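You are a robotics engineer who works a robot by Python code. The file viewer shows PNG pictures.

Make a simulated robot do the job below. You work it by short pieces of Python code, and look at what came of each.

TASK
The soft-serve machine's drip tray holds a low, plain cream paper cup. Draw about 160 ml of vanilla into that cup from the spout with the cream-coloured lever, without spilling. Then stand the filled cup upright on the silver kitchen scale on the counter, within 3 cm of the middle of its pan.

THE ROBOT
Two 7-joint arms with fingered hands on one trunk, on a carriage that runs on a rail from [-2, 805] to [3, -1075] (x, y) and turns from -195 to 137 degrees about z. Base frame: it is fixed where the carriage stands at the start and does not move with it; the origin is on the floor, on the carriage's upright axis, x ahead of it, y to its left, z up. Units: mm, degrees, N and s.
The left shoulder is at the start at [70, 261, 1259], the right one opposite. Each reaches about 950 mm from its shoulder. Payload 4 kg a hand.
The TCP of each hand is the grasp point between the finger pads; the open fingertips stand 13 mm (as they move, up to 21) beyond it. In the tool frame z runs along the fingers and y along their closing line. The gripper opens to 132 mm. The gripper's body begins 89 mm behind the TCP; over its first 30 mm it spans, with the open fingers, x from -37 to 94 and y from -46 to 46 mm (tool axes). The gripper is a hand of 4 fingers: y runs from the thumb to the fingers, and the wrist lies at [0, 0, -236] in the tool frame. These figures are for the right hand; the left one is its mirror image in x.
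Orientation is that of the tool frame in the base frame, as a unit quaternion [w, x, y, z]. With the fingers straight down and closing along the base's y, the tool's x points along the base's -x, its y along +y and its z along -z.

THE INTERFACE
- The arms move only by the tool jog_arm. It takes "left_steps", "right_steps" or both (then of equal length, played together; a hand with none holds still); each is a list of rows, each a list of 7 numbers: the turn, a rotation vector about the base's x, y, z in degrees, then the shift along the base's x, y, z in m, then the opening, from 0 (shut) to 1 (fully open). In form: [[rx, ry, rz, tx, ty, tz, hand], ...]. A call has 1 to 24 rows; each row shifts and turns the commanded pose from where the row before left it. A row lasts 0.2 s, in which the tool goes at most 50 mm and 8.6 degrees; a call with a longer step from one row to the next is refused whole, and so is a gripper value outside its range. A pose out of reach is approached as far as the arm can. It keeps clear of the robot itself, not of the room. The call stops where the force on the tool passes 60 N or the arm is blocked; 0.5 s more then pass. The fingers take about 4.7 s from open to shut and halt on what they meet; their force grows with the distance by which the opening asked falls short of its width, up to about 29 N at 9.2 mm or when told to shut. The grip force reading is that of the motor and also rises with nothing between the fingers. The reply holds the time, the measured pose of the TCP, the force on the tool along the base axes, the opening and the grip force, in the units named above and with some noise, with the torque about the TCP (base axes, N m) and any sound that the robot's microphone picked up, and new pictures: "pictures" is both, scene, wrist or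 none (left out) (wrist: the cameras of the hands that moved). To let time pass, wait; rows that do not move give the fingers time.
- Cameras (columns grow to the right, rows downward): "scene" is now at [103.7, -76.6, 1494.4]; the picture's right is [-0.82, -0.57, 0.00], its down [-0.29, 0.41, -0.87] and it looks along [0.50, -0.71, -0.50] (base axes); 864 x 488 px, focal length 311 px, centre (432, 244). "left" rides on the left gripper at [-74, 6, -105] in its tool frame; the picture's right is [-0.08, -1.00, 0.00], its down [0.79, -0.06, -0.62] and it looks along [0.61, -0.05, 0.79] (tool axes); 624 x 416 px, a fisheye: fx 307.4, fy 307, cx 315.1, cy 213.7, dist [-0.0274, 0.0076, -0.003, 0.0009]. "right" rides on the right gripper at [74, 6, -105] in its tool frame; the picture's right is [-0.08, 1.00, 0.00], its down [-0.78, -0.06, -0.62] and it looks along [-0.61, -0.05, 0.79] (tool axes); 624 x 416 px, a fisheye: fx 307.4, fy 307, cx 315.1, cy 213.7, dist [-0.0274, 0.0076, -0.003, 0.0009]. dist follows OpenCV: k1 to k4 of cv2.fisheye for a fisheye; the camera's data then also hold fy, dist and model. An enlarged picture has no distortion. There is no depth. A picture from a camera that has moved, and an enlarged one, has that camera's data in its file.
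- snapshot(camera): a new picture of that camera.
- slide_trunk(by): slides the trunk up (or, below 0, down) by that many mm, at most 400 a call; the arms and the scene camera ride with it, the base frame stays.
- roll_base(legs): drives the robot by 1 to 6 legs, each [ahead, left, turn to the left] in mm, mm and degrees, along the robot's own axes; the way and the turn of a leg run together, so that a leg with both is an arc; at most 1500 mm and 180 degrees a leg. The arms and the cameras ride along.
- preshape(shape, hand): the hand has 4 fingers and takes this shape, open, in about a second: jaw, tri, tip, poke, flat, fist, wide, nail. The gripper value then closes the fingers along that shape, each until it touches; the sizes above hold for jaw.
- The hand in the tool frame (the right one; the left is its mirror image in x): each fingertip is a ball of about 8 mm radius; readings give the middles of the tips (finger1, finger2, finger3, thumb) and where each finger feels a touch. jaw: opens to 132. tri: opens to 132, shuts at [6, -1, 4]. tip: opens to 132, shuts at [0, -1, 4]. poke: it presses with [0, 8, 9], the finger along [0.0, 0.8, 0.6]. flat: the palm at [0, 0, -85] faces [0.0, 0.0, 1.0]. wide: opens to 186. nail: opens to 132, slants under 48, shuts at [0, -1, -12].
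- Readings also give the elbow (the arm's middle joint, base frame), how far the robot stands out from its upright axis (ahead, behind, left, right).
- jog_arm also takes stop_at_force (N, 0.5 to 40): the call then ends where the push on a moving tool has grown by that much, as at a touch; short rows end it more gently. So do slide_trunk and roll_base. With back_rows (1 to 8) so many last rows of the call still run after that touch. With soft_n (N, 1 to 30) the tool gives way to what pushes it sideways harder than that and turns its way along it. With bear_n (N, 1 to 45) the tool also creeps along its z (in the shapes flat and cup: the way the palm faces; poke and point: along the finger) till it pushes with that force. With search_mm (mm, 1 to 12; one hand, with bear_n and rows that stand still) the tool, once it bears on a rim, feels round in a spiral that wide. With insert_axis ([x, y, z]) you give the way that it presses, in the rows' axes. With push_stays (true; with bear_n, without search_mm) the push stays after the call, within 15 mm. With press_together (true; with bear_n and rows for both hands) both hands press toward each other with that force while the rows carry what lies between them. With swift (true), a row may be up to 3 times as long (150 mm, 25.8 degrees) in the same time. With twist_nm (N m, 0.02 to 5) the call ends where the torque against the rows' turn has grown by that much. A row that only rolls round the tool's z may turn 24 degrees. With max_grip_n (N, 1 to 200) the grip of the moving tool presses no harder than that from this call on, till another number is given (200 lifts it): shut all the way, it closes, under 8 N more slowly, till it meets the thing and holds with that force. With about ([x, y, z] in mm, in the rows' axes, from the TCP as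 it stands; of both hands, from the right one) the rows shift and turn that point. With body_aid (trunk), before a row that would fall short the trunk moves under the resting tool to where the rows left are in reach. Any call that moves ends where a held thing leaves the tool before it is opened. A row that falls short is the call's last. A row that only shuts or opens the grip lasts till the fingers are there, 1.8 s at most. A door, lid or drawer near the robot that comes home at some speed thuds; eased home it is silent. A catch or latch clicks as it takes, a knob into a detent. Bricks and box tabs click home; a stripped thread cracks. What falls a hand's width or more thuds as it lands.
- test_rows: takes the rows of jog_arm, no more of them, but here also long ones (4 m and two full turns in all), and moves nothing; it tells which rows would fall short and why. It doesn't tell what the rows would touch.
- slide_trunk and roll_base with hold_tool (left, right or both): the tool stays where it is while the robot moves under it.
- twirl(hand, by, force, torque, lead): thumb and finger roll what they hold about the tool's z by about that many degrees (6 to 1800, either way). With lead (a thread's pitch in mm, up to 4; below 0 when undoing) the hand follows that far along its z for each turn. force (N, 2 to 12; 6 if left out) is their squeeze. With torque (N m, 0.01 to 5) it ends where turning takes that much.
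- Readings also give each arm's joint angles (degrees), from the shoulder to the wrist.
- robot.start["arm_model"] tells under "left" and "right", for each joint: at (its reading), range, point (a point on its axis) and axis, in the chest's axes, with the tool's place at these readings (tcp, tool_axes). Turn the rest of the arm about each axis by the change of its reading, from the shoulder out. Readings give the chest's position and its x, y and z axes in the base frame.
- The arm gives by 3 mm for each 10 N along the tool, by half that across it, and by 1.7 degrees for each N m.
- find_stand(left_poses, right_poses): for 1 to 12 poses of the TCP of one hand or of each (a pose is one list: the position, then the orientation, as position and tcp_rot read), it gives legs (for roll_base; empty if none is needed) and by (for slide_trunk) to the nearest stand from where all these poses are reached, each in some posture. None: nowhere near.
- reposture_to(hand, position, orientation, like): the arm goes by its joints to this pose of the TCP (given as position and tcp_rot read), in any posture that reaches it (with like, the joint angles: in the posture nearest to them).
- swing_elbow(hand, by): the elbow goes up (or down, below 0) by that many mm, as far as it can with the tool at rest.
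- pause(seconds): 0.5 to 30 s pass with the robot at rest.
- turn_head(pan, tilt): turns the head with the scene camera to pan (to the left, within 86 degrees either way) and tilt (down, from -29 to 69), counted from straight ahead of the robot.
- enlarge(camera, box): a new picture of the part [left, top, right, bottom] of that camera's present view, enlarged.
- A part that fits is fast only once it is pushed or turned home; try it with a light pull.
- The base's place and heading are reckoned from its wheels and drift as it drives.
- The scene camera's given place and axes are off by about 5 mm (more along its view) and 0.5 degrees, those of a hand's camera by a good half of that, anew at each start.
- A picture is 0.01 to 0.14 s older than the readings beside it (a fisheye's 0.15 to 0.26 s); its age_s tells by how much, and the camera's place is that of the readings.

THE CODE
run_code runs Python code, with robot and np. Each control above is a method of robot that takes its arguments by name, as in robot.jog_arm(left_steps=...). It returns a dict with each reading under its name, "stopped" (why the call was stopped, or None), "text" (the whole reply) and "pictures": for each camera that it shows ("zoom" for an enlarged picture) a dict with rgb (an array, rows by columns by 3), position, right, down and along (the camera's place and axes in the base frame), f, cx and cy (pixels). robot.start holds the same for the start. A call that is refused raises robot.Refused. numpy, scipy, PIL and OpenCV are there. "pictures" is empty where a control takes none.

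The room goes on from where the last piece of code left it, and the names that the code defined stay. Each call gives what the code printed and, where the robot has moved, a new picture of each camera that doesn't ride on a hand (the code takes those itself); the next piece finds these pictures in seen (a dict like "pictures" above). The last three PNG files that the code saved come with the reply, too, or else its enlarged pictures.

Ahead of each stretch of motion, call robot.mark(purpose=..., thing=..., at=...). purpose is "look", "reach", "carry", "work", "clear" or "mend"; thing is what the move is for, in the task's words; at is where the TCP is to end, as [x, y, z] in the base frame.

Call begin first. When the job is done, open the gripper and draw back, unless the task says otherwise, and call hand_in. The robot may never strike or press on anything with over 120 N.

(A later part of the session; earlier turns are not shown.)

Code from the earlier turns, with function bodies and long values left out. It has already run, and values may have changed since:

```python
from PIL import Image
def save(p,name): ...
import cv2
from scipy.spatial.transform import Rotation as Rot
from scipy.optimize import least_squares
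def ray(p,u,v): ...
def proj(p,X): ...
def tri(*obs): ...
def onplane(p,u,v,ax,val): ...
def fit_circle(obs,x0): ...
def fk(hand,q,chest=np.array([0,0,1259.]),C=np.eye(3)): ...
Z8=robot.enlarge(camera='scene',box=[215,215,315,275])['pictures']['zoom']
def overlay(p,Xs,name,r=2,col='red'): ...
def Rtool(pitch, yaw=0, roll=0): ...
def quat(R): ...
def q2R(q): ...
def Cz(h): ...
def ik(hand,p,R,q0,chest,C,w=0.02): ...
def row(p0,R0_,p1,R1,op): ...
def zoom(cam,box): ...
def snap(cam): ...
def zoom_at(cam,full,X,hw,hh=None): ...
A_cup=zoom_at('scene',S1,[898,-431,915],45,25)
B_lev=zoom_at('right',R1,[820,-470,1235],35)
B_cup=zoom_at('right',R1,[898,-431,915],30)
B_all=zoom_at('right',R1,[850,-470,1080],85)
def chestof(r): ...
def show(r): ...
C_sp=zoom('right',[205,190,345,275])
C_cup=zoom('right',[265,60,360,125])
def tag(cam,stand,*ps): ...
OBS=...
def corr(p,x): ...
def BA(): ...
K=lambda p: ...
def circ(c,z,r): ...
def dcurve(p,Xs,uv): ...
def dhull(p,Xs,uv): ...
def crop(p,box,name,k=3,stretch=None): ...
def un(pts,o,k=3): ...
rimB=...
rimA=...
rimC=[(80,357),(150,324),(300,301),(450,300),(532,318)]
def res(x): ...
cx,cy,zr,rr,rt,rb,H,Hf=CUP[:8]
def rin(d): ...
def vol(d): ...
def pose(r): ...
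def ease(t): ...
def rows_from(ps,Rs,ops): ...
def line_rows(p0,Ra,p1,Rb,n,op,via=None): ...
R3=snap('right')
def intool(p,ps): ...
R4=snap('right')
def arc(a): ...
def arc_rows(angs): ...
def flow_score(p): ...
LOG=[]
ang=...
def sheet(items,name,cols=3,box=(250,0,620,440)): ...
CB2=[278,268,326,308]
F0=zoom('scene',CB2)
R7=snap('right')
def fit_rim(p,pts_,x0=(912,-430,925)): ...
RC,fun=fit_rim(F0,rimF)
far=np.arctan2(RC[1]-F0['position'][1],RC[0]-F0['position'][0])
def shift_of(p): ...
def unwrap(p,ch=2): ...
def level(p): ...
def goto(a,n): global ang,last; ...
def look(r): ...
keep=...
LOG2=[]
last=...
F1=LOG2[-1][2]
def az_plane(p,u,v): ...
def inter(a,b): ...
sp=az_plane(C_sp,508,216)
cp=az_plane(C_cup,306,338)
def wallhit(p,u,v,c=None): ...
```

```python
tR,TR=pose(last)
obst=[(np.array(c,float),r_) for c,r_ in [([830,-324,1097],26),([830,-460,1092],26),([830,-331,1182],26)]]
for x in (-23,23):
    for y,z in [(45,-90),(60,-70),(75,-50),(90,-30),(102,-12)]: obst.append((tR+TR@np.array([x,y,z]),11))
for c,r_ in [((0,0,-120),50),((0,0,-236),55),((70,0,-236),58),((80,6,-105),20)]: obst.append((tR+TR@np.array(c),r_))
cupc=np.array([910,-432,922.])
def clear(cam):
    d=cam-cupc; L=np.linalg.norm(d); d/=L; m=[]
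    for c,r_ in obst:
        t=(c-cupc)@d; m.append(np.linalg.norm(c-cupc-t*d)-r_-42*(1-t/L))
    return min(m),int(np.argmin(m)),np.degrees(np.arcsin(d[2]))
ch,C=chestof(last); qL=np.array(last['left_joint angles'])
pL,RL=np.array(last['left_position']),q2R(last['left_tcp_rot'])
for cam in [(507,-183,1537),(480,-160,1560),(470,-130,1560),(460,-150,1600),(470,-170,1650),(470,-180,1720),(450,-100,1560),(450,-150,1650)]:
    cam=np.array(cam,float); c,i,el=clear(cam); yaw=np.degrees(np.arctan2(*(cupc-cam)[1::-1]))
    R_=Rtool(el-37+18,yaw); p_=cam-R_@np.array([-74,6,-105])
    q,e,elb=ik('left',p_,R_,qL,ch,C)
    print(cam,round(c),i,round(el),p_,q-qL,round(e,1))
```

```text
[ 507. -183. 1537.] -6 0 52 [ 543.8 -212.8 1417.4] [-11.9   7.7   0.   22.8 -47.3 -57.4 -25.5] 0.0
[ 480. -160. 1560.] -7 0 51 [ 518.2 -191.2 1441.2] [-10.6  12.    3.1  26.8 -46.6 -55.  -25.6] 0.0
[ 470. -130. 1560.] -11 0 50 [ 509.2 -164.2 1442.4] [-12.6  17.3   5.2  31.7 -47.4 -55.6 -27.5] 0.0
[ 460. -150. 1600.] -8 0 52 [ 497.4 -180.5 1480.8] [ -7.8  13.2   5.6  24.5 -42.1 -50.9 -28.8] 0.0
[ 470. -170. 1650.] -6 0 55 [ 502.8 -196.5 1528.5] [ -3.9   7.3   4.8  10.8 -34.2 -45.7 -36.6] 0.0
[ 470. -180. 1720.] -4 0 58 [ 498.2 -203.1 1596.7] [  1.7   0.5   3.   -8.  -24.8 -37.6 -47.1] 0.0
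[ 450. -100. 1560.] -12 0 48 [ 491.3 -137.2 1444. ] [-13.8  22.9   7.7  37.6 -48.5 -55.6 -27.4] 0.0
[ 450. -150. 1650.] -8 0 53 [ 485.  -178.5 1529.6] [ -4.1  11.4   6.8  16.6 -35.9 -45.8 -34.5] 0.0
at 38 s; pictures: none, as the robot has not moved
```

```python
cam=np.array([480,-200,1640.]); print(clear(cam))
yaw=np.degrees(np.arctan2(*(cupc-cam)[1::-1])); R_=Rtool(32,yaw); p_=cam-R_@np.array([-74,6,-105])
rows=line_rows(pL,RL,p_,R_,13,1.0)
t=robot.test_rows(left_steps=rows)['text']; print(t)
if t.startswith('every'):
    robot.mark(purpose='look',thing='vanilla in the cream paper cup',at=list(map(float,p_)))
    r=robot.jog_arm(left_steps=rows); last=r; print(r['stopped'],r['left_position'],r['left_joint angles']); show(r)
    L1=snap('left'); save(L1,'l1.png')
    G1=zoom_at('left',L1,[910,-432,905],25); save(G1,'g1.png'); print(G1['f'],G1['position'])
```

```text
(np.float64(-0.5902179682316131), 0, np.float64(55.76499089679324))
every row is in reach
left fingertips at the last pose, as now bent (base frame): [[570.0, -172.0, 1539.0], [559.0, -166.0, 1519.0], [549.0, -161.0, 1500.0], [487.0, -298.0, 1520.0]]
stopped in row 1 (right hand): the held thing left the tool; the commanded pose is now the measured one [339.5, -135.1, 1480.2] [145.1, 0.1, -90.0, 61.1, -39.3, 113.0, -18.4]
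t 38.2 stop stopped in row 1 (right hand): the held thing left the tool; the commanded pose is now the measured one
  position [807.9, -436.4, 1275.9]
  tcp_rot [0.574, 0.037, 0.818, -0.024]
  wrist_force [0.6, -1.6, -0.2]
  wrist_torque [0.02, -0.01, 0.04]
  opening 11.7
  finger_force 0.1
  joint angles [63.1, 53.9, -45.9, 109.5, 21.9, -76.1, -33.7]
  elbow [385.3, -620.7, 1165.8]
  chest [0.3, -130.9, 1258.1]
Traceback (most recent call last):
  File "code35", line 9, in <module>
    G1=zoom_at('left',L1,[910,-432,905],25); save(G1,'g1.png'); print(G1['f'],G1['position'])
  File "code13", line 6, in zoom_at
    return zoom(cam,[max(0,u-hw),max(0,v-hh),min(W,u+hw),min(H,v+hh)])
  File "code13", line 1, in zoom
    def zoom(cam,box): return robot.enlarge(camera=cam,box=[int(round(b)) for b in box])['pictures']['zoom']
                              ~~~~~~~~~~~~~^^^^^^^^^^^^^^^^^^^^^^^^^^^^^^^^^^^^^^^^^^^^^
Refused: -80 is not a number from 0 to 416
at 38 s; pictures: scene, l1.png
```

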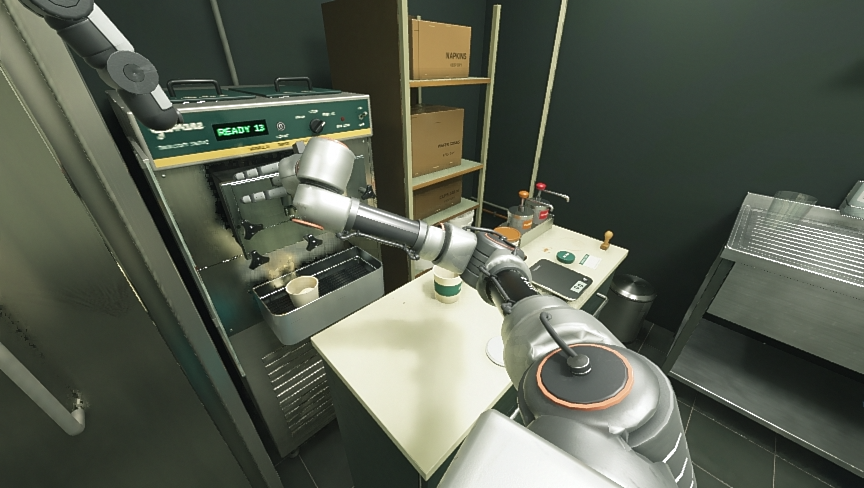

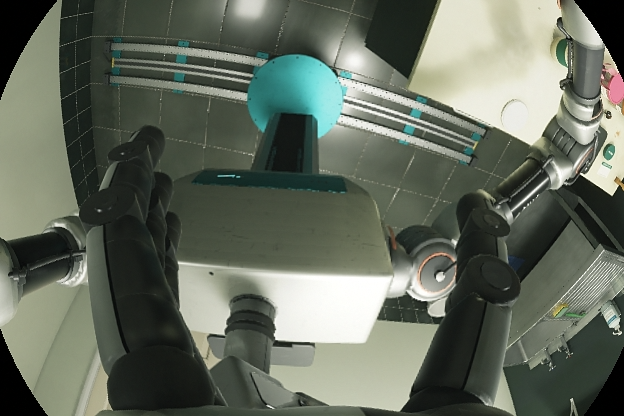

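```python
R8=snap('right'); save(R8,'r8.png'); print(last['right_fingertips'],last.get('right_touch'))
pL,RL=np.array(last['left_position']),q2R(last['left_tcp_rot'])
rows=line_rows(pL,RL,p_,R_,13,1.0)
r=robot.jog_arm(left_steps=rows); last=r; print(r['stopped'],r['left_position'],r['left_joint angles']); show(r)
if not r['stopped']:
    L1=snap('left'); save(L1,'l1.png')
    G1=zoom_at('left',L1,[910,-432,905],25); save(G1,'g1.png'); print(G1['f'],G1['position'])
```

```text
[[22.7, 103.1, -12.3], [-0.1, 13.4, 4.4], [-23.0, 99.9, -9.7], [0.1, -16.6, 2.9]] [None, None, None, [1.3, -10.2, -2.8]]
None [519.0, -229.0, 1520.7] [141.8, 3.6, -87.4, 71.3, -77.3, 63.3, -48.3]
t 41.6 stop None
  position [808.0, -436.7, 1275.9]
  tcp_rot [0.574, 0.036, 0.818, -0.024]
  wrist_force [2.5, -2.5, 0.4]
  wrist_torque [0.02, 0.02, 0.04]
  opening 11.7
  finger_force 0.1
  joint angles [63.0, 53.9, -45.9, 109.5, 21.9, -76.0, -33.7]
  elbow [385.3, -620.7, 1165.8]
  chest [0.4, -131.0, 1258.5]
2327.8 [ 478.8 -200.3 1638.8]
at 42 s; pictures: scene, r8.png, l1.png, g1.png
```

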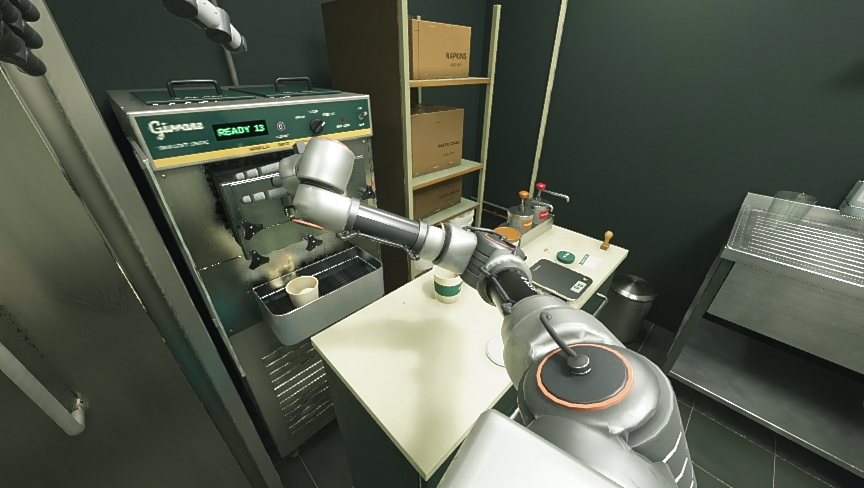

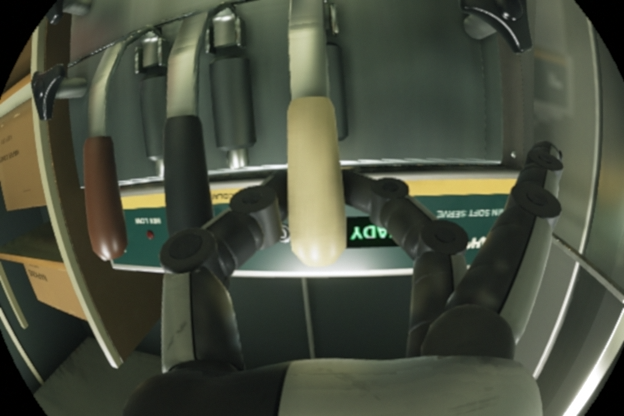

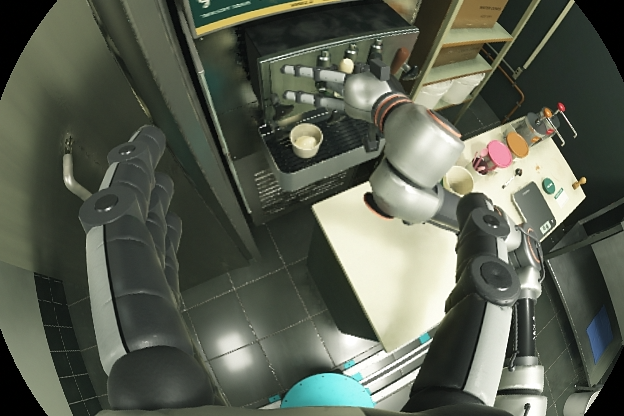

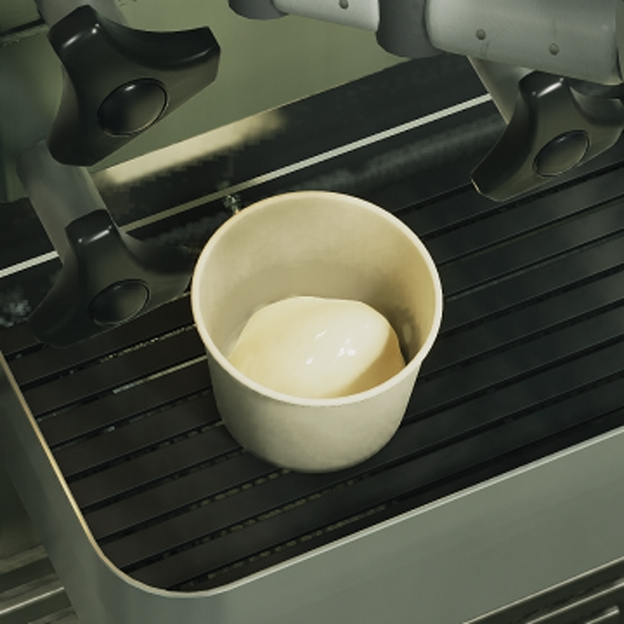

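```python
u,v=proj(L1,[910,-432,905])[0]; LB=[u-25,v-25,u+25,v+25]
crop(G1,[180,180,460,480],'g1c.png',3,(100,250))
rimG=[(196,300),(210,245),(255,205),(317,195),(380,211),(422,252),(438,303),(425,352),(385,388),(320,403),(255,387),(210,347)]
RG,fun=fit_rim(G1,rimG); print(RG,fun)
def incup(p,c): q=dict(p); q['position']=np.array(p['position'])-c; return q
cF,cG=incup(F0,RC),incup(G1,RG)
def wall0(p,u,v): return wallhit(p,u,v,np.zeros(3))
silG=[(229,358),(240,335),(255,312),(275,301),(300,296),(335,299),(360,302),(385,318),(398,340),(405,365)]
print([wall0(cG,u,v) for u,v in silG])
for d in (55,50,45): print(d,[ (np.round(onplane(cG,u,v,2,-d)[:2]).tolist(),round(np.hypot(*onplane(cG,u,v,2,-d)[:2]))) for u,v in silG])
overlay(cG,np.r_[circ((0,0),0,rr)[::15],circ((0,0),-Hf,rin(Hf))[::15],circ((0,0),-H,rb)[::15]],'o.png',1)
```

```text
[ 905.1 -431.1  925. ] [-1.3  0.1  1.9 -0.5  0.4 -1.5 -0.6  1.1  0.7 -0.3 -0.2  0.2]
[(np.float64(66.2), 37), (np.float64(61.2), 24), (np.float64(54.7), 11), (np.float64(53.6), -3), (np.float64(53.6), -18), (np.float64(53.8), -39), (np.float64(50.3), -55), (np.float64(49.3), -74), (np.float64(52.0), -88), (np.float64(55.5), -102)]
55 [([22.0, 25.0], 33), ([29.0, 17.0], 34), ([36.0, 7.0], 37), ([38.0, -2.0], 38), ([36.0, -12.0], 38), ([29.0, -24.0], 38), ([24.0, -32.0], 40), ([14.0, -38.0], 40), ([3.0, -38.0], 38), ([-8.0, -36.0], 37)]
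50 [([19.0, 26.0], 32), ([26.0, 18.0], 32), ([33.0, 8.0], 34), ([35.0, -1.0], 35), ([33.0, -10.0], 35), ([26.0, -22.0], 34), ([21.0, -30.0], 37), ([11.0, -36.0], 38), ([0.0, -36.0], 36), ([-11.0, -34.0], 36)]
45 [([16.0, 27.0], 32), ([23.0, 19.0], 30), ([30.0, 10.0], 32), ([32.0, 1.0], 32), ([30.0, -9.0], 31), ([23.0, -20.0], 31), ([18.0, -29.0], 34), ([8.0, -34.0], 35), ([-3.0, -35.0], 35), ([-14.0, -32.0], 35)]
at 42 s; pictures: g1c.png, o.png
```

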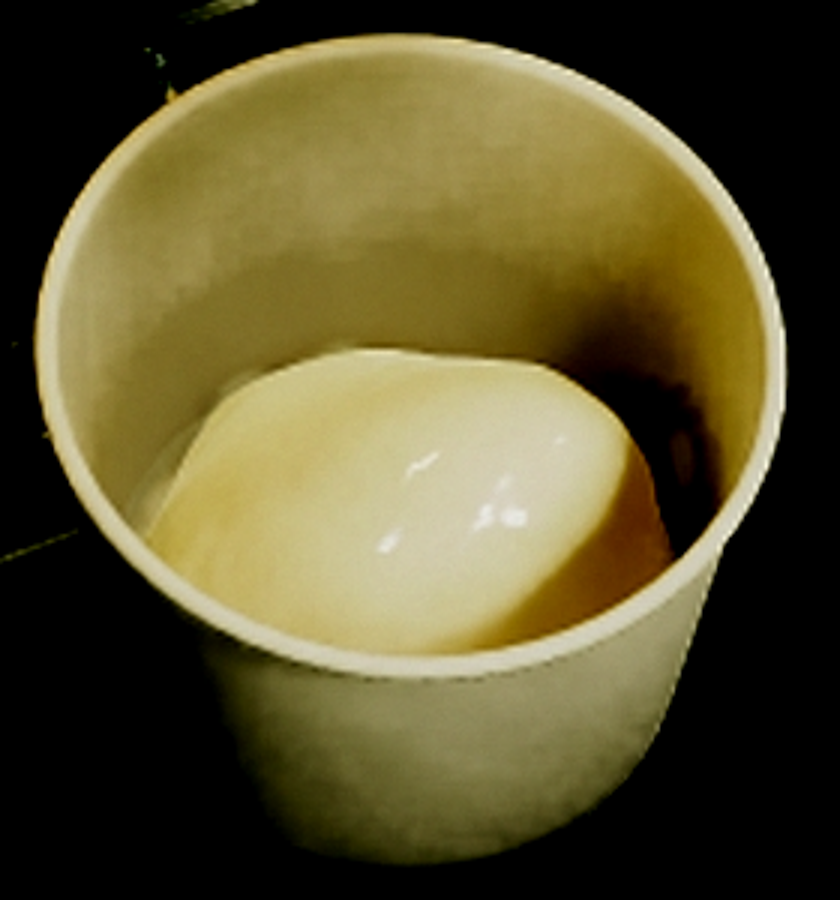

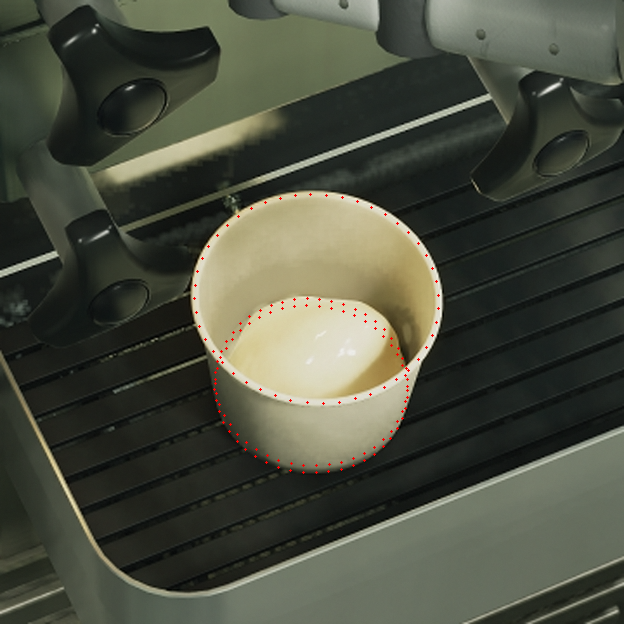

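```python
for a,b in [((543,265),(367,327)),((466,292),(320,335)),((520,240),(360,303)),((550,243),(380,314))]:
    print(tri((cF,*a),(cG,*b)))
silF=[(394,312),(412,294),(430,278),(450,263),(470,251),(495,243),(520,240),(550,243),(565,249)]
# height field: steep-sided dome on a round base, plus a smooth free part
gx=np.arange(-44,44.1,1.5); GX,GY=np.meshgrid(gx,gx)
def mound(x):
    cx_,cy_,R,h0,px,py,pw=x
    # cone-like map from peak (px,py) to base circle
    dx,dy=GX-px,GY-py; ex,ey=px-cx_,py-cy_
    a=dx*dx+dy*dy+1e-9; b=dx*ex+dy*ey; c=ex*ex+ey*ey-R*R
    s_=a/(-b+np.sqrt(b*b-a*c))
    return np.where(s_<1,h0*np.clip(1-s_**2,0,1)**pw,np.nan)
def mound_pts(x):
    cx_,cy_,R,h0,px,py,pw=x; s_=np.sin(np.linspace(0,np.pi/2,40))[:,None]; t=np.linspace(0,2*np.pi,90)[None]
    return np.stack([px+(cx_+R*np.cos(t)-px)*s_,py+(cy_+R*np.sin(t)-py)*s_,-Hf+h0*np.clip(1-s_**2,0,1)**pw+0*t],-1).reshape(-1,3)
for pw in (0.5,0.75,1.0):
    f=lambda y: np.r_[np.array(dhull(cF,mound_pts([*y,pw]),silF))/3.8,np.array(dhull(cG,mound_pts([*y,pw]),silG))/2.7,y[0]/2,y[1]/2]
    r_=least_squares(f,[0,0,34,28,0,-10],jac=lambda x: np.stack([(f(x+d*.1)-f(x-d*.1))/.2 for d in np.eye(6)],1))
    print(pw,r_.x,'vol',np.nansum(mound([*r_.x,pw]))*2.25/1000,'rms',np.sqrt(np.mean(r_.fun**2)))
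```

```text
(array([ -2.4, -20.8, -28. ]), [0.2, 0.2])
(array([  1.8,  -2.9, -28.6]), [0.3, 0.3])
(array([  5.4, -20.3, -23.5]), [0.8, 0.8])
(array([ -2.5, -24.7, -22.5]), [0.8, 0.8])
0.5 [ -1.6  -0.2  34.   32.4  -8.  -22.6] vol 78.17937061368886 rms 1.0248721100423643
0.75 [  0.6  -1.5  34.4  39.4 -18.1 -17. ] vol 83.78526163629175 rms 0.767741735367631
1.0 [  2.3  -3.1  34.7  45.9 -25.1 -11.9] vol 86.8059483822512 rms 0.6541022452906694
at 42 s; pictures: none, as the robot has not moved
```

```python
robot.mark(purpose='work',thing='cream-coloured lever',at=list(map(float,arc(12)-[4,0,-1.5])))
LOG3=[]; LL=[]
try:
    r=goto(12,3); t_open=r['time']; print('open',t_open,r['stopped'],r['right_position'],r['right_opening'])
    if not r['stopped']:
        RP1=snap('right')
        while True:
            r=robot.pause(seconds=1.0); last=r
            print(r['time'],r['right_position'],r['right_mean force'],r['right_opening'])
            if r['time']-t_open>6.6: break
            LOG3.append((r['time'],ang,zoom('scene',CB2)))
finally:
    if not r['stopped']:
        r=goto(0,2); print('closed',r['time'],r['stopped'],r['right_position'])
LOG3.append((r['time'],ang,zoom('scene',CB2)))
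r=robot.pause(seconds=2); last=r
F2=zoom('scene',CB2); LOG3.append((r['time'],ang,F2)); G2=zoom('left',LB)
sheet(LOG3[-6:],'sheet.png',3,(215,0,660,400)); save(G2,'g2.png'); save(RP1,'rp1.png')
```

```text
open 42.6 None [790.8, -436.6, 1262.9] 11.8
44.1 [791.0, -436.9, 1262.8] [4.92, -2.47, 0.54] 12.1
45.5 [791.0, -437.1, 1262.7] [5.3, -3.02, 0.42] 12.1
47.2 [791.1, -436.8, 1262.7] [4.82, -3.04, 0.44] 11.7
48.6 [791.1, -436.8, 1262.6] [5.22, -2.47, 0.52] 12.1
50.1 [791.0, -437.1, 1262.7] [4.95, -2.92, 0.31] 11.3
closed 51.2 None [809.2, -437.1, 1277.9]
at 53 s; pictures: scene, sheet.png, g2.png, rp1.png
```

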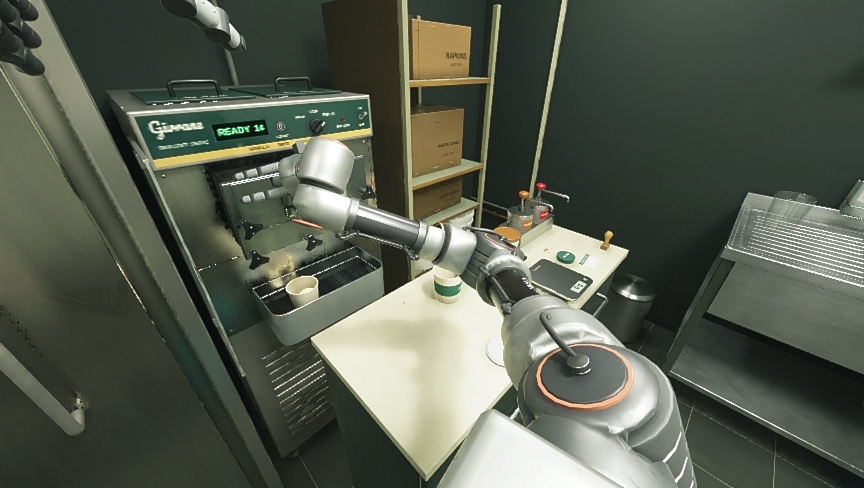

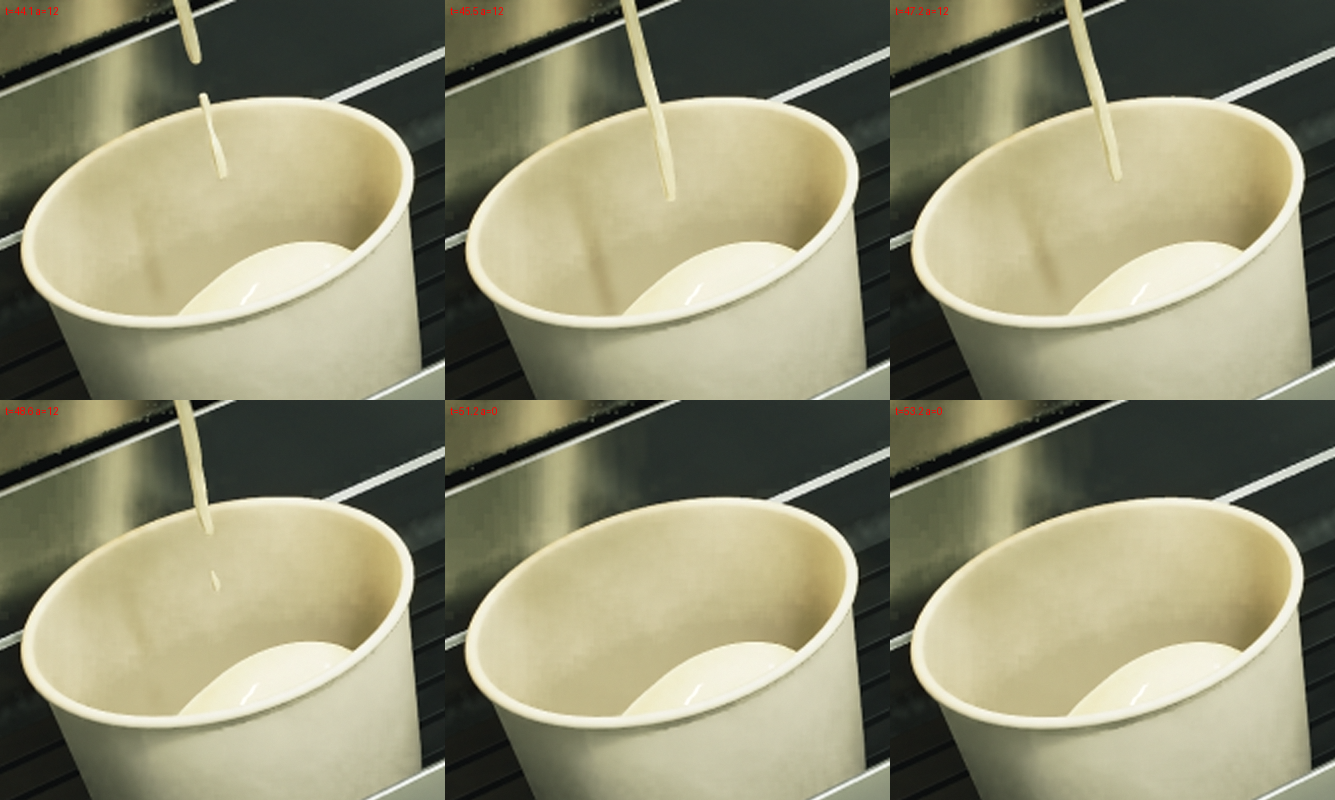

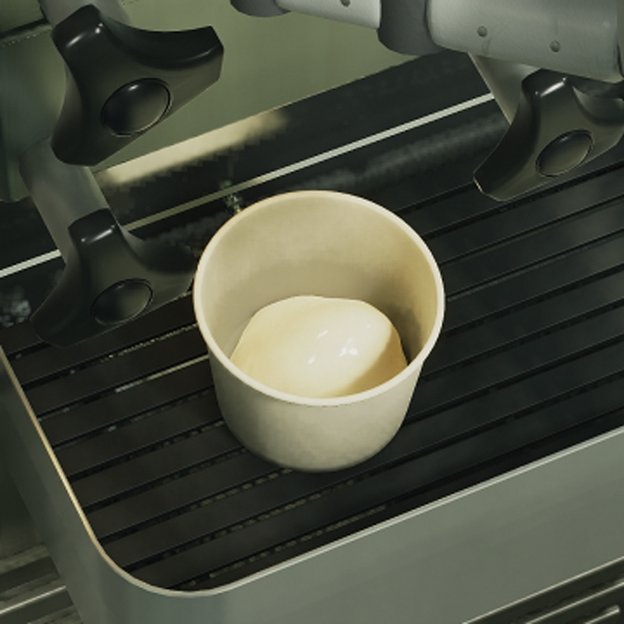

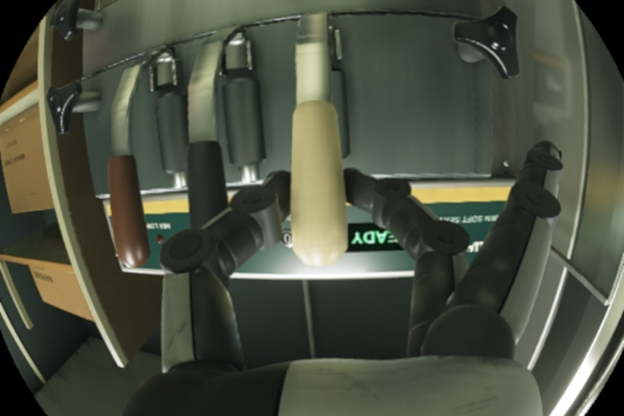

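```python
G3=zoom('left',LB); F3=zoom('scene',CB2)
T1=zoom('left',[240,80,400,240]); save(T1,'t1.png')
T2=zoom('scene',[200,215,420,470]); save(T2,'t2.png')
def side(ps,box,name,k=2,st=None):
    ims=[]
    for p in ps:
        a=p['rgb'][box[1]:box[3],box[0]:box[2]].astype(float)
        if st: a=np.clip((a-st[0])/(st[1]-st[0])*255,0,255)
        ims.append(cv2.resize(a.astype(np.uint8),None,fx=k,fy=k,interpolation=cv2.INTER_CUBIC))
    Image.fromarray(np.hstack(ims)).save(name)
side([G1,G3],[180,180,460,480],'cmp.png',2,(70,250))
```

```text
at 53 s; pictures: t1.png, t2.png, cmp.png
```

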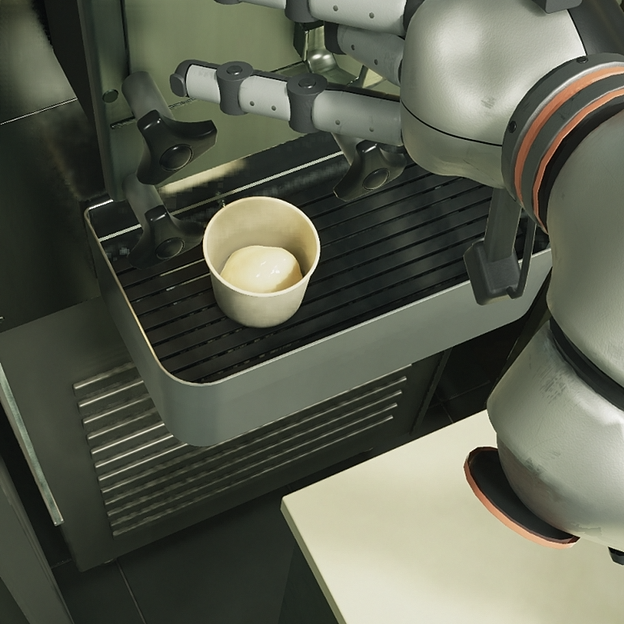

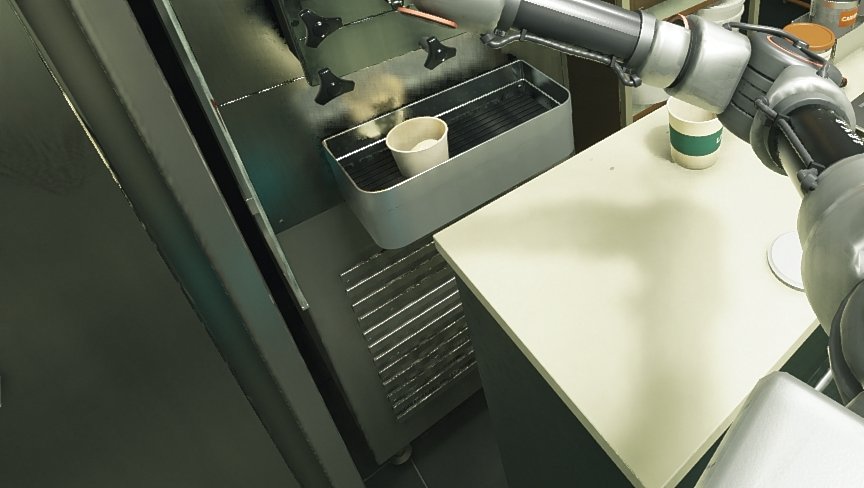

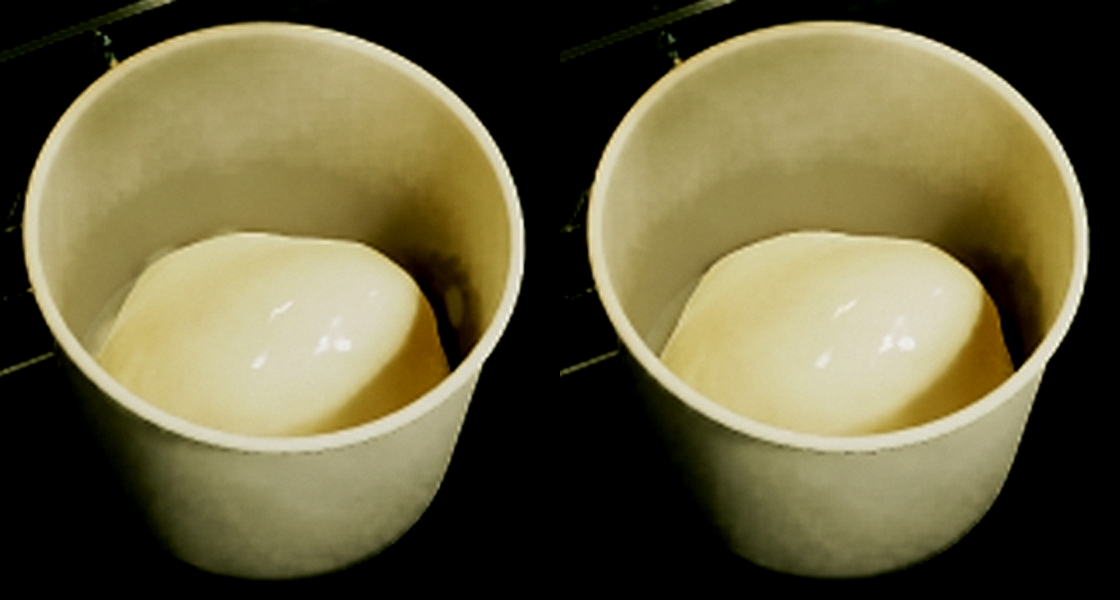

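```python
for i in range(2):
    r=robot.pause(seconds=4); last=r; print(r['time'],r['left_mean force'],r['right_mean force'])
G4=zoom('left',LB); side([G1,G4],[180,180,460,480],'cmp.png',2,(70,250))
side([x[2] for x in LOG3[:4]],[370,0,520,320],'st.png',2,(90,250))
```

```text
57.2 [-0.18, 0.02, 0.02] [1.6, -1.86, -0.89]
61.2 [-0.19, 0.07, 0.04] [1.51, -2.13, -1.05]
at 61 s; pictures: scene, cmp.png, st.png
```

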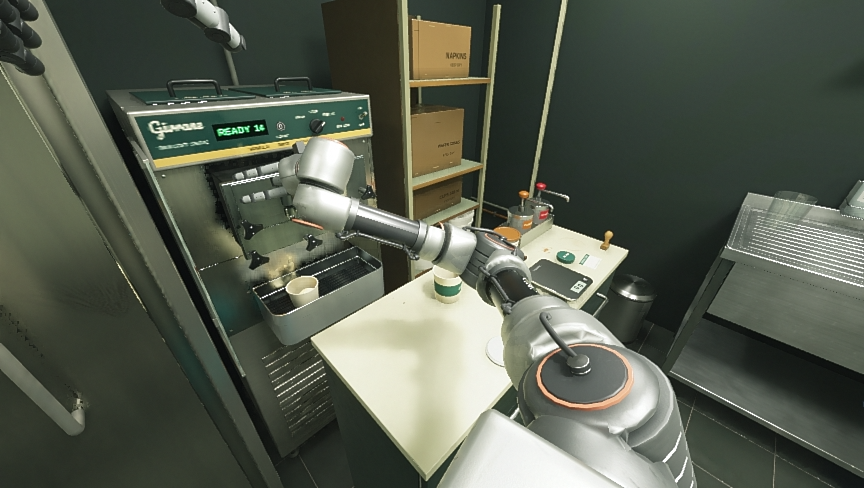

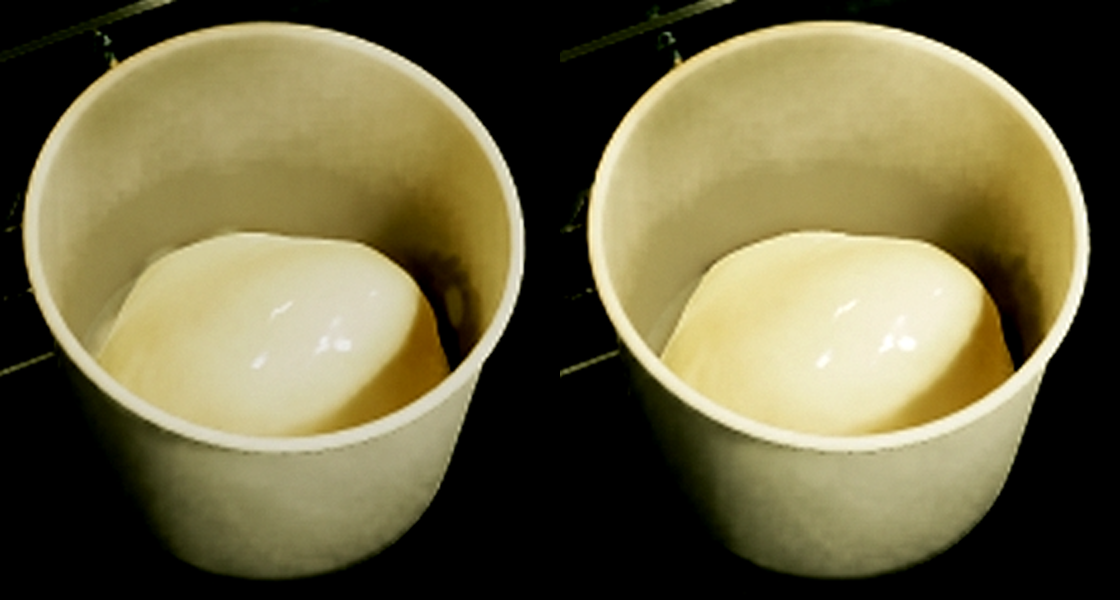

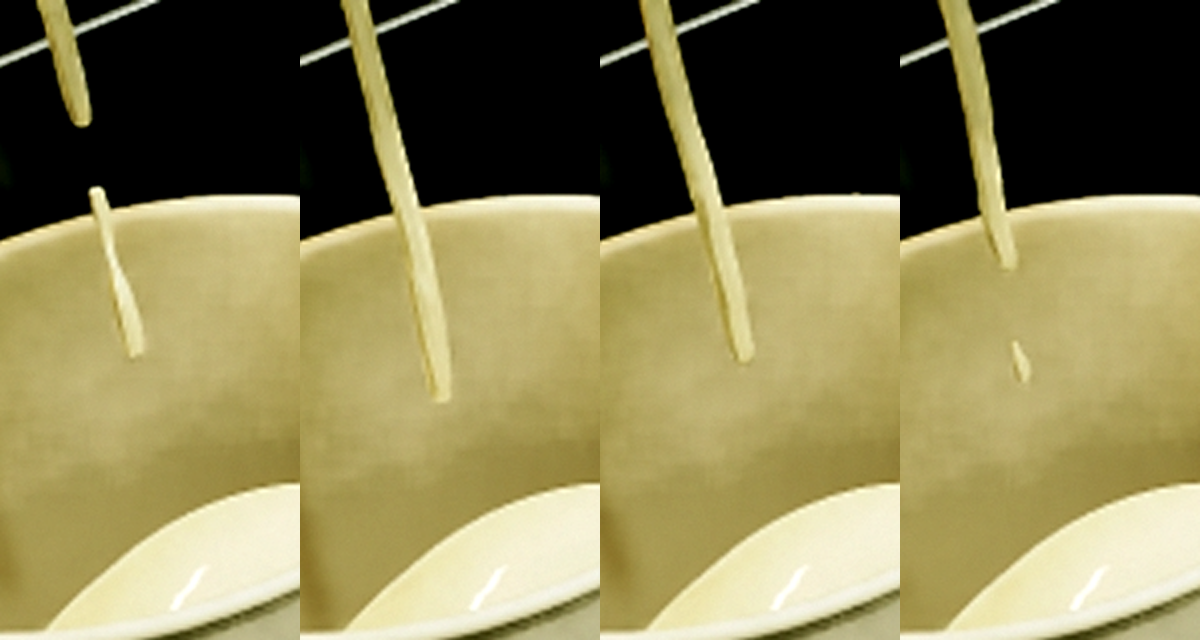

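```python
tag('l',1,L1,G1,G2,G3,G4,T1); tag('r',1,R8,RP1,R7); tag('s',1,T2)
def corr(p,x):
    o={'s':0,'r':6,'l':15}[p['cam']]
    M=np.stack([p['right'],p['down'],p['along']],1)
    pos=np.array(p['position'])+M@x[o+3:o+6]
    M=M@Rot.from_rotvec(np.radians(x[o:o+3])).as_matrix()
    if p['stand']==0:
        Rz=Cz(x[14]); pos=Rz@pos+np.array([x[12],x[13],0]); M=Rz@M
    q=dict(p); q['position']=pos; q['right'],q['down'],q['along']=M.T
    return q
SIG=np.array([.3,.3,.3,2.5,2.5,4,.17,.17,.17,1.4,1.4,2.2,1.5,2,.15,.17,.17,.17,1.4,1.4,2.2]); NC=21
O2={k:list(OBS[k]) for k in ('knob mid','knob LL','cream top','black top','T','d1','d2','d3','d4','stain','card','counter','count')}
O2['knob mid'].append((G1,562,153)); O2['knob LL'].append((G1,120,302)); O2['counter'].append((T1,282,499))
O2['knob UL']=[(Z8,184,94),(G1,133,106),(B_all,523,382),(RP1,500,36)]
RIMS=[(A_cup,rimA),(B_cup,rimB),(C_cup,rimC),(G1,rimG)]
def BA2(OB,RIMS):
    keys=list(OB); X0=np.concatenate([tri(*OB[k])[0] for k in keys])
    def res(x):
        out=list(x[:NC]/SIG); cache={}
        for i,k in enumerate(keys):
            X=x[NC+3*i:NC+3+3*i]
            for p,u,v in OB[k]:
                if id(p) not in cache: cache[id(p)]=corr(p,x)
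                out+=list((proj(cache[id(p)],X)[0]-[u,v])/(1.0+p['f']/1200))
        for p,ps in RIMS: out+=list(np.array(dcurve(corr(p,x),circ(x[-4:-2],x[-2],x[-1])[::4],ps))/(2+p['f']/1000))
        return np.array(out)
    x0=np.r_[np.zeros(NC),X0,910,-431,925,43.5]
    r=least_squares(res,x0,jac=lambda x: np.stack([(res(x+d*.01)-r0)/.01 for r0 in [res(x)] for d in np.eye(len(x))],1),loss='soft_l1',f_scale=2,max_nfev=15)
    sd=np.sqrt(np.diag(np.linalg.inv(r.jac.T@r.jac)))
    print('cal',np.round(r.x[:NC],2).tolist(),'rms',np.sqrt(np.mean(r.fun[NC:]**2)))
    P={k:r.x[NC+3*i:NC+3+3*i] for i,k in enumerate(keys)}
    for i,k in enumerate(keys): print(k,P[k],sd[NC+3*i:NC+3+3*i],[round(float(np.linalg.norm(proj(corr(p,r.x),P[k])[0]-[u,v])),1) for p,u,v in OB[k]])
    print('cup',r.x[-4:],sd[-4:]); P['cup']=r.x[-4:]
    return r.x[:NC],P
CAL,PT=BA2(O2,RIMS)
print('botfront',tri((K(R3),305,72),(K(R4),305,94),(K(B_lev),454,238)))
print('tray front',[onplane(K(C_cup),u,v,0,xx) for xx in (815,825) for u,v in[(10,272),(600,218)]],[onplane(K(B_cup),u,v,2,926) for u,v in[(10,146),(500,185)]],[onplane(K(G1),u,v,2,926) for u,v in[(230,588),(600,438)]])
```

```text
cal [-0.19, 0.02, -0.11, 0.7, -0.97, -4.58, -0.2, 0.11, 0.12, -0.13, -0.07, -2.93, 1.31, 1.46, -0.01, 0.35, -0.26, -0.14, -1.24, -0.96, 0.03] rms 0.5236415840174125
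knob mid [ 830.5 -460.6 1088.9] [1.3 1.4 1.5] [0.7, 3.3, 1.4, 0.2, 2.3, 3.4]
knob LL [ 829.6 -324.2 1096.6] [2.  1.4 2. ] [0.2, 1.1, 0.6, 0.4]
cream top [ 799.8 -433.3 1299.4] [2.2 1.4 1.5] [0.1, 2.4, 1.1, 1.2]
black top [ 799.3 -494.  1299.2] [2.3 1.5 1.6] [0.6, 2.7, 1.1, 1.2]
T [  335.7 -1075.8   917.6] [2.2 6.2 5.5] [3.0, 0.1, 0.9, 0.6]
d1 [  347.1 -1058.6   914.1] [2.3 6.3 5.8] [0.8, 0.3]
d2 [  322.9 -1055.6   917.5] [2.2 6.2 5.8] [1.1, 0.5]
d3 [ 323.  -998.8  914. ] [2.2 5.5 5.5] [1.4, 0.6]
d4 [  347.5 -1000.1   913.5] [2.3 5.5 5.5] [0.8, 0.3]
stain [  519.5 -1179.4   901.8] [3.4 7.7 6.3] [2.5, 0.9, 1.2, 0.3]
card [  396.7 -1183.    896. ] [2.6 7.8 6.3] [1.1, 0.8, 1.6, 0.3]
counter [ 725.6 -360.3  898.9] [2.5 1.7 2.8] [0.4, 1.0, 1.6, 1.9, 2.3, 2.5]
count [ 974.1 -494.4 1359.6] [3.7 1.8 1.7] [1.2, 0.6]
knob UL [ 823.8 -329.2 1181.4] [1.5 1.3 1.6] [6.0, 0.4, 2.4, 2.6]
cup [ 917.3 -430.5  920.6   44.2] [2.  1.5 1.5 0.3]
botfront (array([ 800.7, -433.1, 1232.4]), [1.0, 0.5, 1.4])
tray front [array([ 815. , -469.5,  923.9]), array([ 815. , -385. ,  923.2]), array([ 825. , -471.4,  921.8]), array([ 825. , -383.8,  921.1])] [array([ 819.5, -550.3,  926. ]), array([ 820.2, -366.4,  926. ])] [array([ 819.6, -351.8,  926. ]), array([ 820.6, -495.9,  926. ])]
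at 61 s; pictures: none, as the robot has not moved
```

```python
Rcup=Rtool(42,-10); GC=np.array([910,-431,904.]); zc=Rcup[:,2]
def bez_rows(P,Ra,Rb,n,op,rs=(0,1)):
    from math import comb
    P=np.array(P,float); m=len(P)-1; tt=np.linspace(0,1,400)
    c=sum(comb(m,i)*(tt**i*(1-tt)**(m-i))[:,None]*P[i] for i in range(m+1))
    L=np.r_[0,np.cumsum(np.linalg.norm(np.diff(c,axis=0),axis=1))]; ts=ease(np.linspace(0,1,n+1))
    ps=np.stack([np.interp(ts*L[-1],L,c[:,k]) for k in range(3)],1)
    rv=Rot.from_matrix(Rb@Ra.T).as_rotvec(); Rs=[Rot.from_rotvec(rv*np.clip((t-rs[0])/(rs[1]-rs[0]),0,1)).as_matrix()@Ra for t in ts]
    return rows_from(ps,Rs,[op]*n),ps,Rs
LEVPOSE=pose(last); print(LEVPOSE[0])
p0,Ra=pose(last); pa_=GC-zc*225
rows,ps,Rs=bez_rows([p0,p0+[-130,12,30],[700,-400,1150],pa_],Ra,Rcup,14,42/132,(0.15,1)); print(ps)
rows=[[0,0,0,0,0.002,0,42/132]]+[[0,0,0,0,0,0,42/132]]+rows
t=robot.test_rows(right_steps=rows+[row(pa_,Rcup,GC,Rcup,.4)])['text']; print(t)
if t.startswith('every'):
    robot.mark(purpose='reach',thing='cream paper cup',at=list(map(float,GC)))
    r=robot.jog_arm(right_steps=rows); last=r; show(r)
    if not r['stopped']:
        r=robot.preshape(shape='jaw',hand='right'); last=r
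    R9=snap('right'); save(R9,'r9.png')
    J_cup=zoom_at('right',R9,[913,-431,915],55); J_kn=zoom_at('right',R9,[830,-460,1090],55); save(J_cup,'jc.png'); save(J_kn,'jk.png')
    tag('r',1,R9,J_cup,J_kn)
```

```text
[ 809.9 -435.5 1277.1]
[[ 809.9 -435.5 1277.1]
 [ 805.6 -435.1 1278. ]
 [ 793.4 -433.8 1280. ]
 [ 774.6 -431.5 1280.7]
 [ 751.2 -427.7 1275.6]
 [ 729.1 -422.3 1259.2]
 [ 715.6 -416.6 1232.1]
 [ 710.9 -411.7 1200.6]
 [ 712.2 -407.9 1168.6]
 [ 717.1 -405.  1138.1]
 [ 724.  -403.2 1110.7]
 [ 731.6 -402.2 1087.6]
 [ 738.5 -401.9 1069.9]
 [ 743.5 -401.9 1058.6]
 [ 745.3 -402.  1054.6]]
every row is in reach
right fingertips at the last pose, as now bent (base frame): [[902.0, -324.0, 895.0], [914.0, -417.0, 901.0], [933.0, -331.0, 928.0], [908.0, -444.0, 901.0]]
t 64.7 stop None
  position [741.3, -402.0, 1055.3]
  tcp_rot [0.403, 0.079, 0.911, -0.035]
  wrist_force [-0.4, 0.1, 0.3]
  wrist_torque [-0.01, 0.0, 0.0]
  opening 42.5
  finger_force 0.0
  joint angles [48.0, 52.7, -51.6, 115.9, 24.2, -86.1, -20.8]
  elbow [357.8, -615.2, 1107.9]
  chest [0.7, -130.1, 1256.7]
at 66 s; pictures: scene, r9.png, jc.png, jk.png
```

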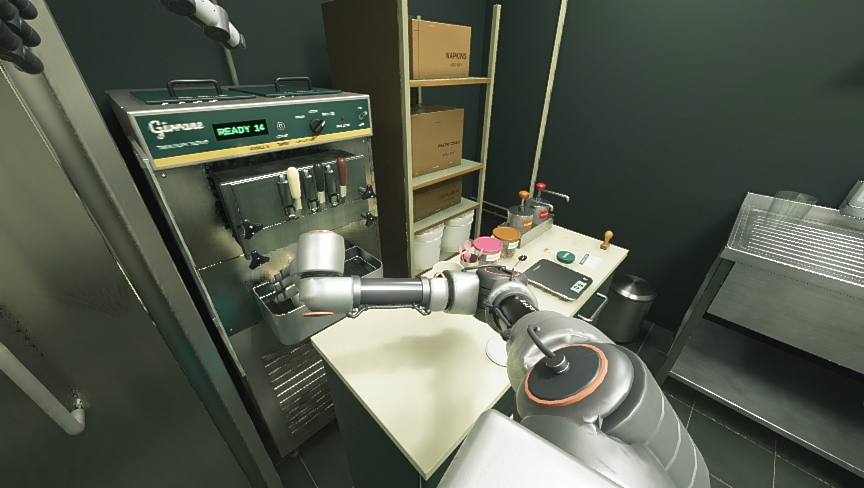

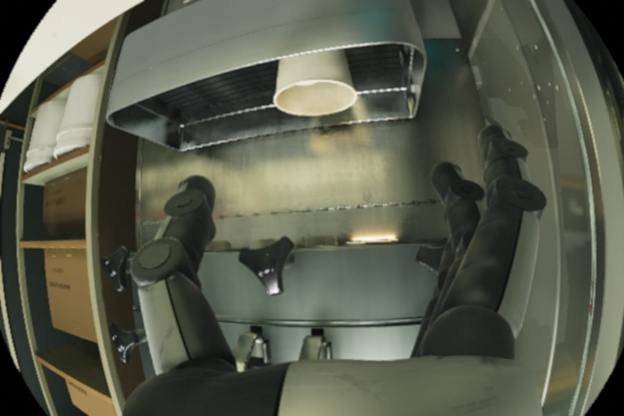

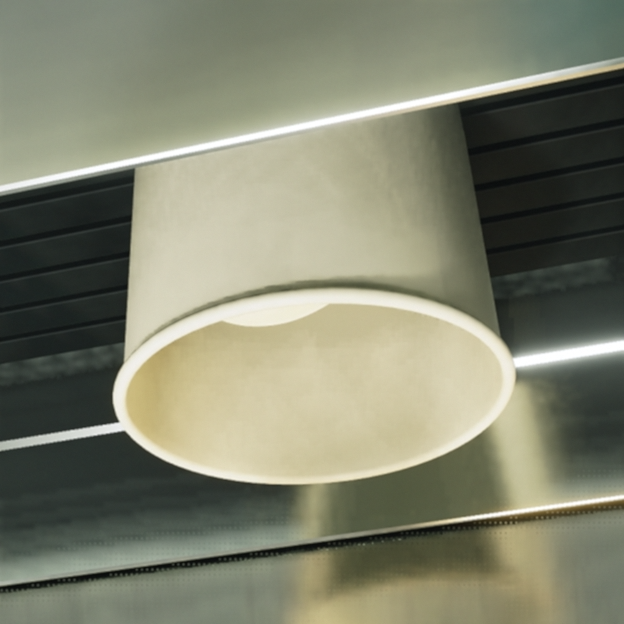

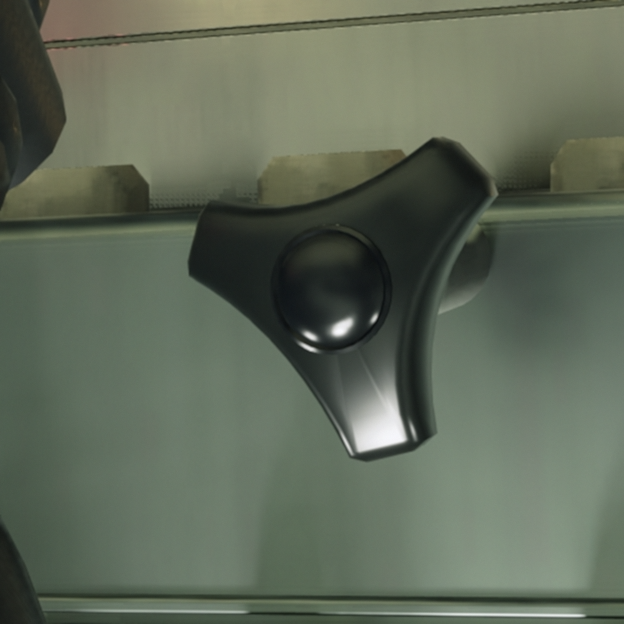

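```python
rimJ=[(120,398),(137,358),(200,319),(300,296),(380,297),(450,315),(495,345),(509,378),(490,420),(420,462),(310,480),(220,473),(150,445)]
def fit_multi(RM,KK,x0=(912,-431,923,43.8)):
    f=lambda x: np.concatenate([np.array(dcurve(KK(p),circ(x[:2],x[2],x[3]),ps))*1000/p['f'] for p,ps in RM])
    r_=least_squares(f,x0,jac=lambda x: np.stack([(f(x+d*.05)-f(x-d*.05))/.1 for d in np.eye(4)],1)); return r_.x,np.sqrt(np.mean(r_.fun**2))
def wall_fit(items,KK):
    # line parallel to y: intersect rays in the x-z plane
    A=[];b=[]
    for p,u,v in items:
        o,d=ray(KK(p),u,v); n=np.array([-d[2],d[0]]); n/=np.linalg.norm(n); A.append(n); b.append(n@o[[0,2]])
    x=np.linalg.lstsq(np.array(A),np.array(b),rcond=None)[0]; return x,np.array(A)@x-b
I=lambda p:p
WI=[(C_cup,10,272),(C_cup,600,218),(J_cup,10,188),(J_cup,610,67)]
for KK in (I,K):
    print('cup',fit_multi([(C_cup,rimC),(J_cup,rimJ)],KK),fit_multi([(C_cup,rimC),(J_cup,rimJ),(B_cup,rimB)],KK),fit_rim(KK(J_cup),rimJ)[0])
    print('wall',wall_fit(WI,KK),wall_fit(WI+[(B_cup,10,146),(B_cup,500,185)],KK))
    print('knob',tri((KK(C_sp),394,386),(KK(J_kn),331,289)),tri((KK(C_sp),394,386),(KK(J_kn),331,289),(KK(B_cup),236,517)))
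print(last['right_position'],J_cup['position'])
```

```text
cup (array([ 932.1, -434. ,  918.3,   45.9]), np.float64(1.9752297636741694)) (array([ 923.6, -432.7,  921. ,   44.6]), np.float64(5.192204010456805)) [ 918.  -431.7  925.2]
wall (array([834.3, 919.8]), array([-0.4,  0.4,  0.2, -0.2])) (array([820.8, 924.3]), array([ 1.3,  2.1, -3.8, -4.1,  2.6,  2.5]))
knob (array([ 834.7, -461.3, 1089.6]), [0.9, 0.9]) (array([ 828.8, -460.4, 1087.9]), [1.3, 1.9, 1.6])
cup (array([ 932.1, -433.2,  918.5,   46.3]), np.float64(2.06091263933724)) (array([ 925.5, -432. ,  920.6,   45.2]), np.float64(4.105019134906872)) [ 915.1 -430.4  926.7]
wall (array([833.4, 919.7]), array([-0.3,  0.4,  0.2, -0.2])) (array([824.8, 922.6]), array([ 0.7,  1.4, -2.4, -2.7,  1.9,  1.3]))
knob (array([ 833.4, -461.1, 1090.6]), [1.0, 1.0]) (array([ 830.3, -460.4, 1089.7]), [1.1, 1.2, 0.4])
[741.2, -402.1, 1055.5] [ 619.  -372.7 1070.5]
at 66 s; pictures: none, as the robot has not moved
```

```python
p0,Ra=pose(last); pb_=np.array([826,-416.5,980.])
r=robot.jog_arm(right_steps=line_rows(p0,Ra,pb_,Rcup,7,114/132),max_grip_n=6); last=r; show(r); print(r['right_fingertips'])
r=robot.pause(seconds=0.5); last=r; print(r['right_position'])
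R10=snap('right'); save(R10,'r10.png')
M_cup=zoom_at('right',R10,[918,-431,915],80); save(M_cup,'mc.png')
L2=snap('left'); M_l=zoom_at('left',L2,[850,-420,980],70); save(M_l,'ml.png')
tag('r',1,R10,M_cup); tag('l',1,L2,M_l); poseM=pose(last); tipsM=last['right_fingertips']
```

```text
t 67.5 stop None
  position [828.6, -414.9, 979.2]
  tcp_rot [0.404, 0.08, 0.911, -0.034]
  wrist_force [0.2, 0.0, 0.3]
  wrist_torque [0.02, -0.02, -0.03]
  opening 113.8
  finger_force 0.1
  joint angles [48.5, 45.1, -54.7, 92.5, 20.3, -69.7, -25.9]
  elbow [377.6, -579.0, 1086.8]
  chest [0.5, -130.2, 1256.7]
[[23.0, 65.0, 4.8], [-0.4, 64.7, 6.6], [-23.5, 64.9, 6.3], [0.3, -66.1, 2.7]]
[828.5, -414.7, 979.4]
at 68 s; pictures: scene, r10.png, mc.png, ml.png
```

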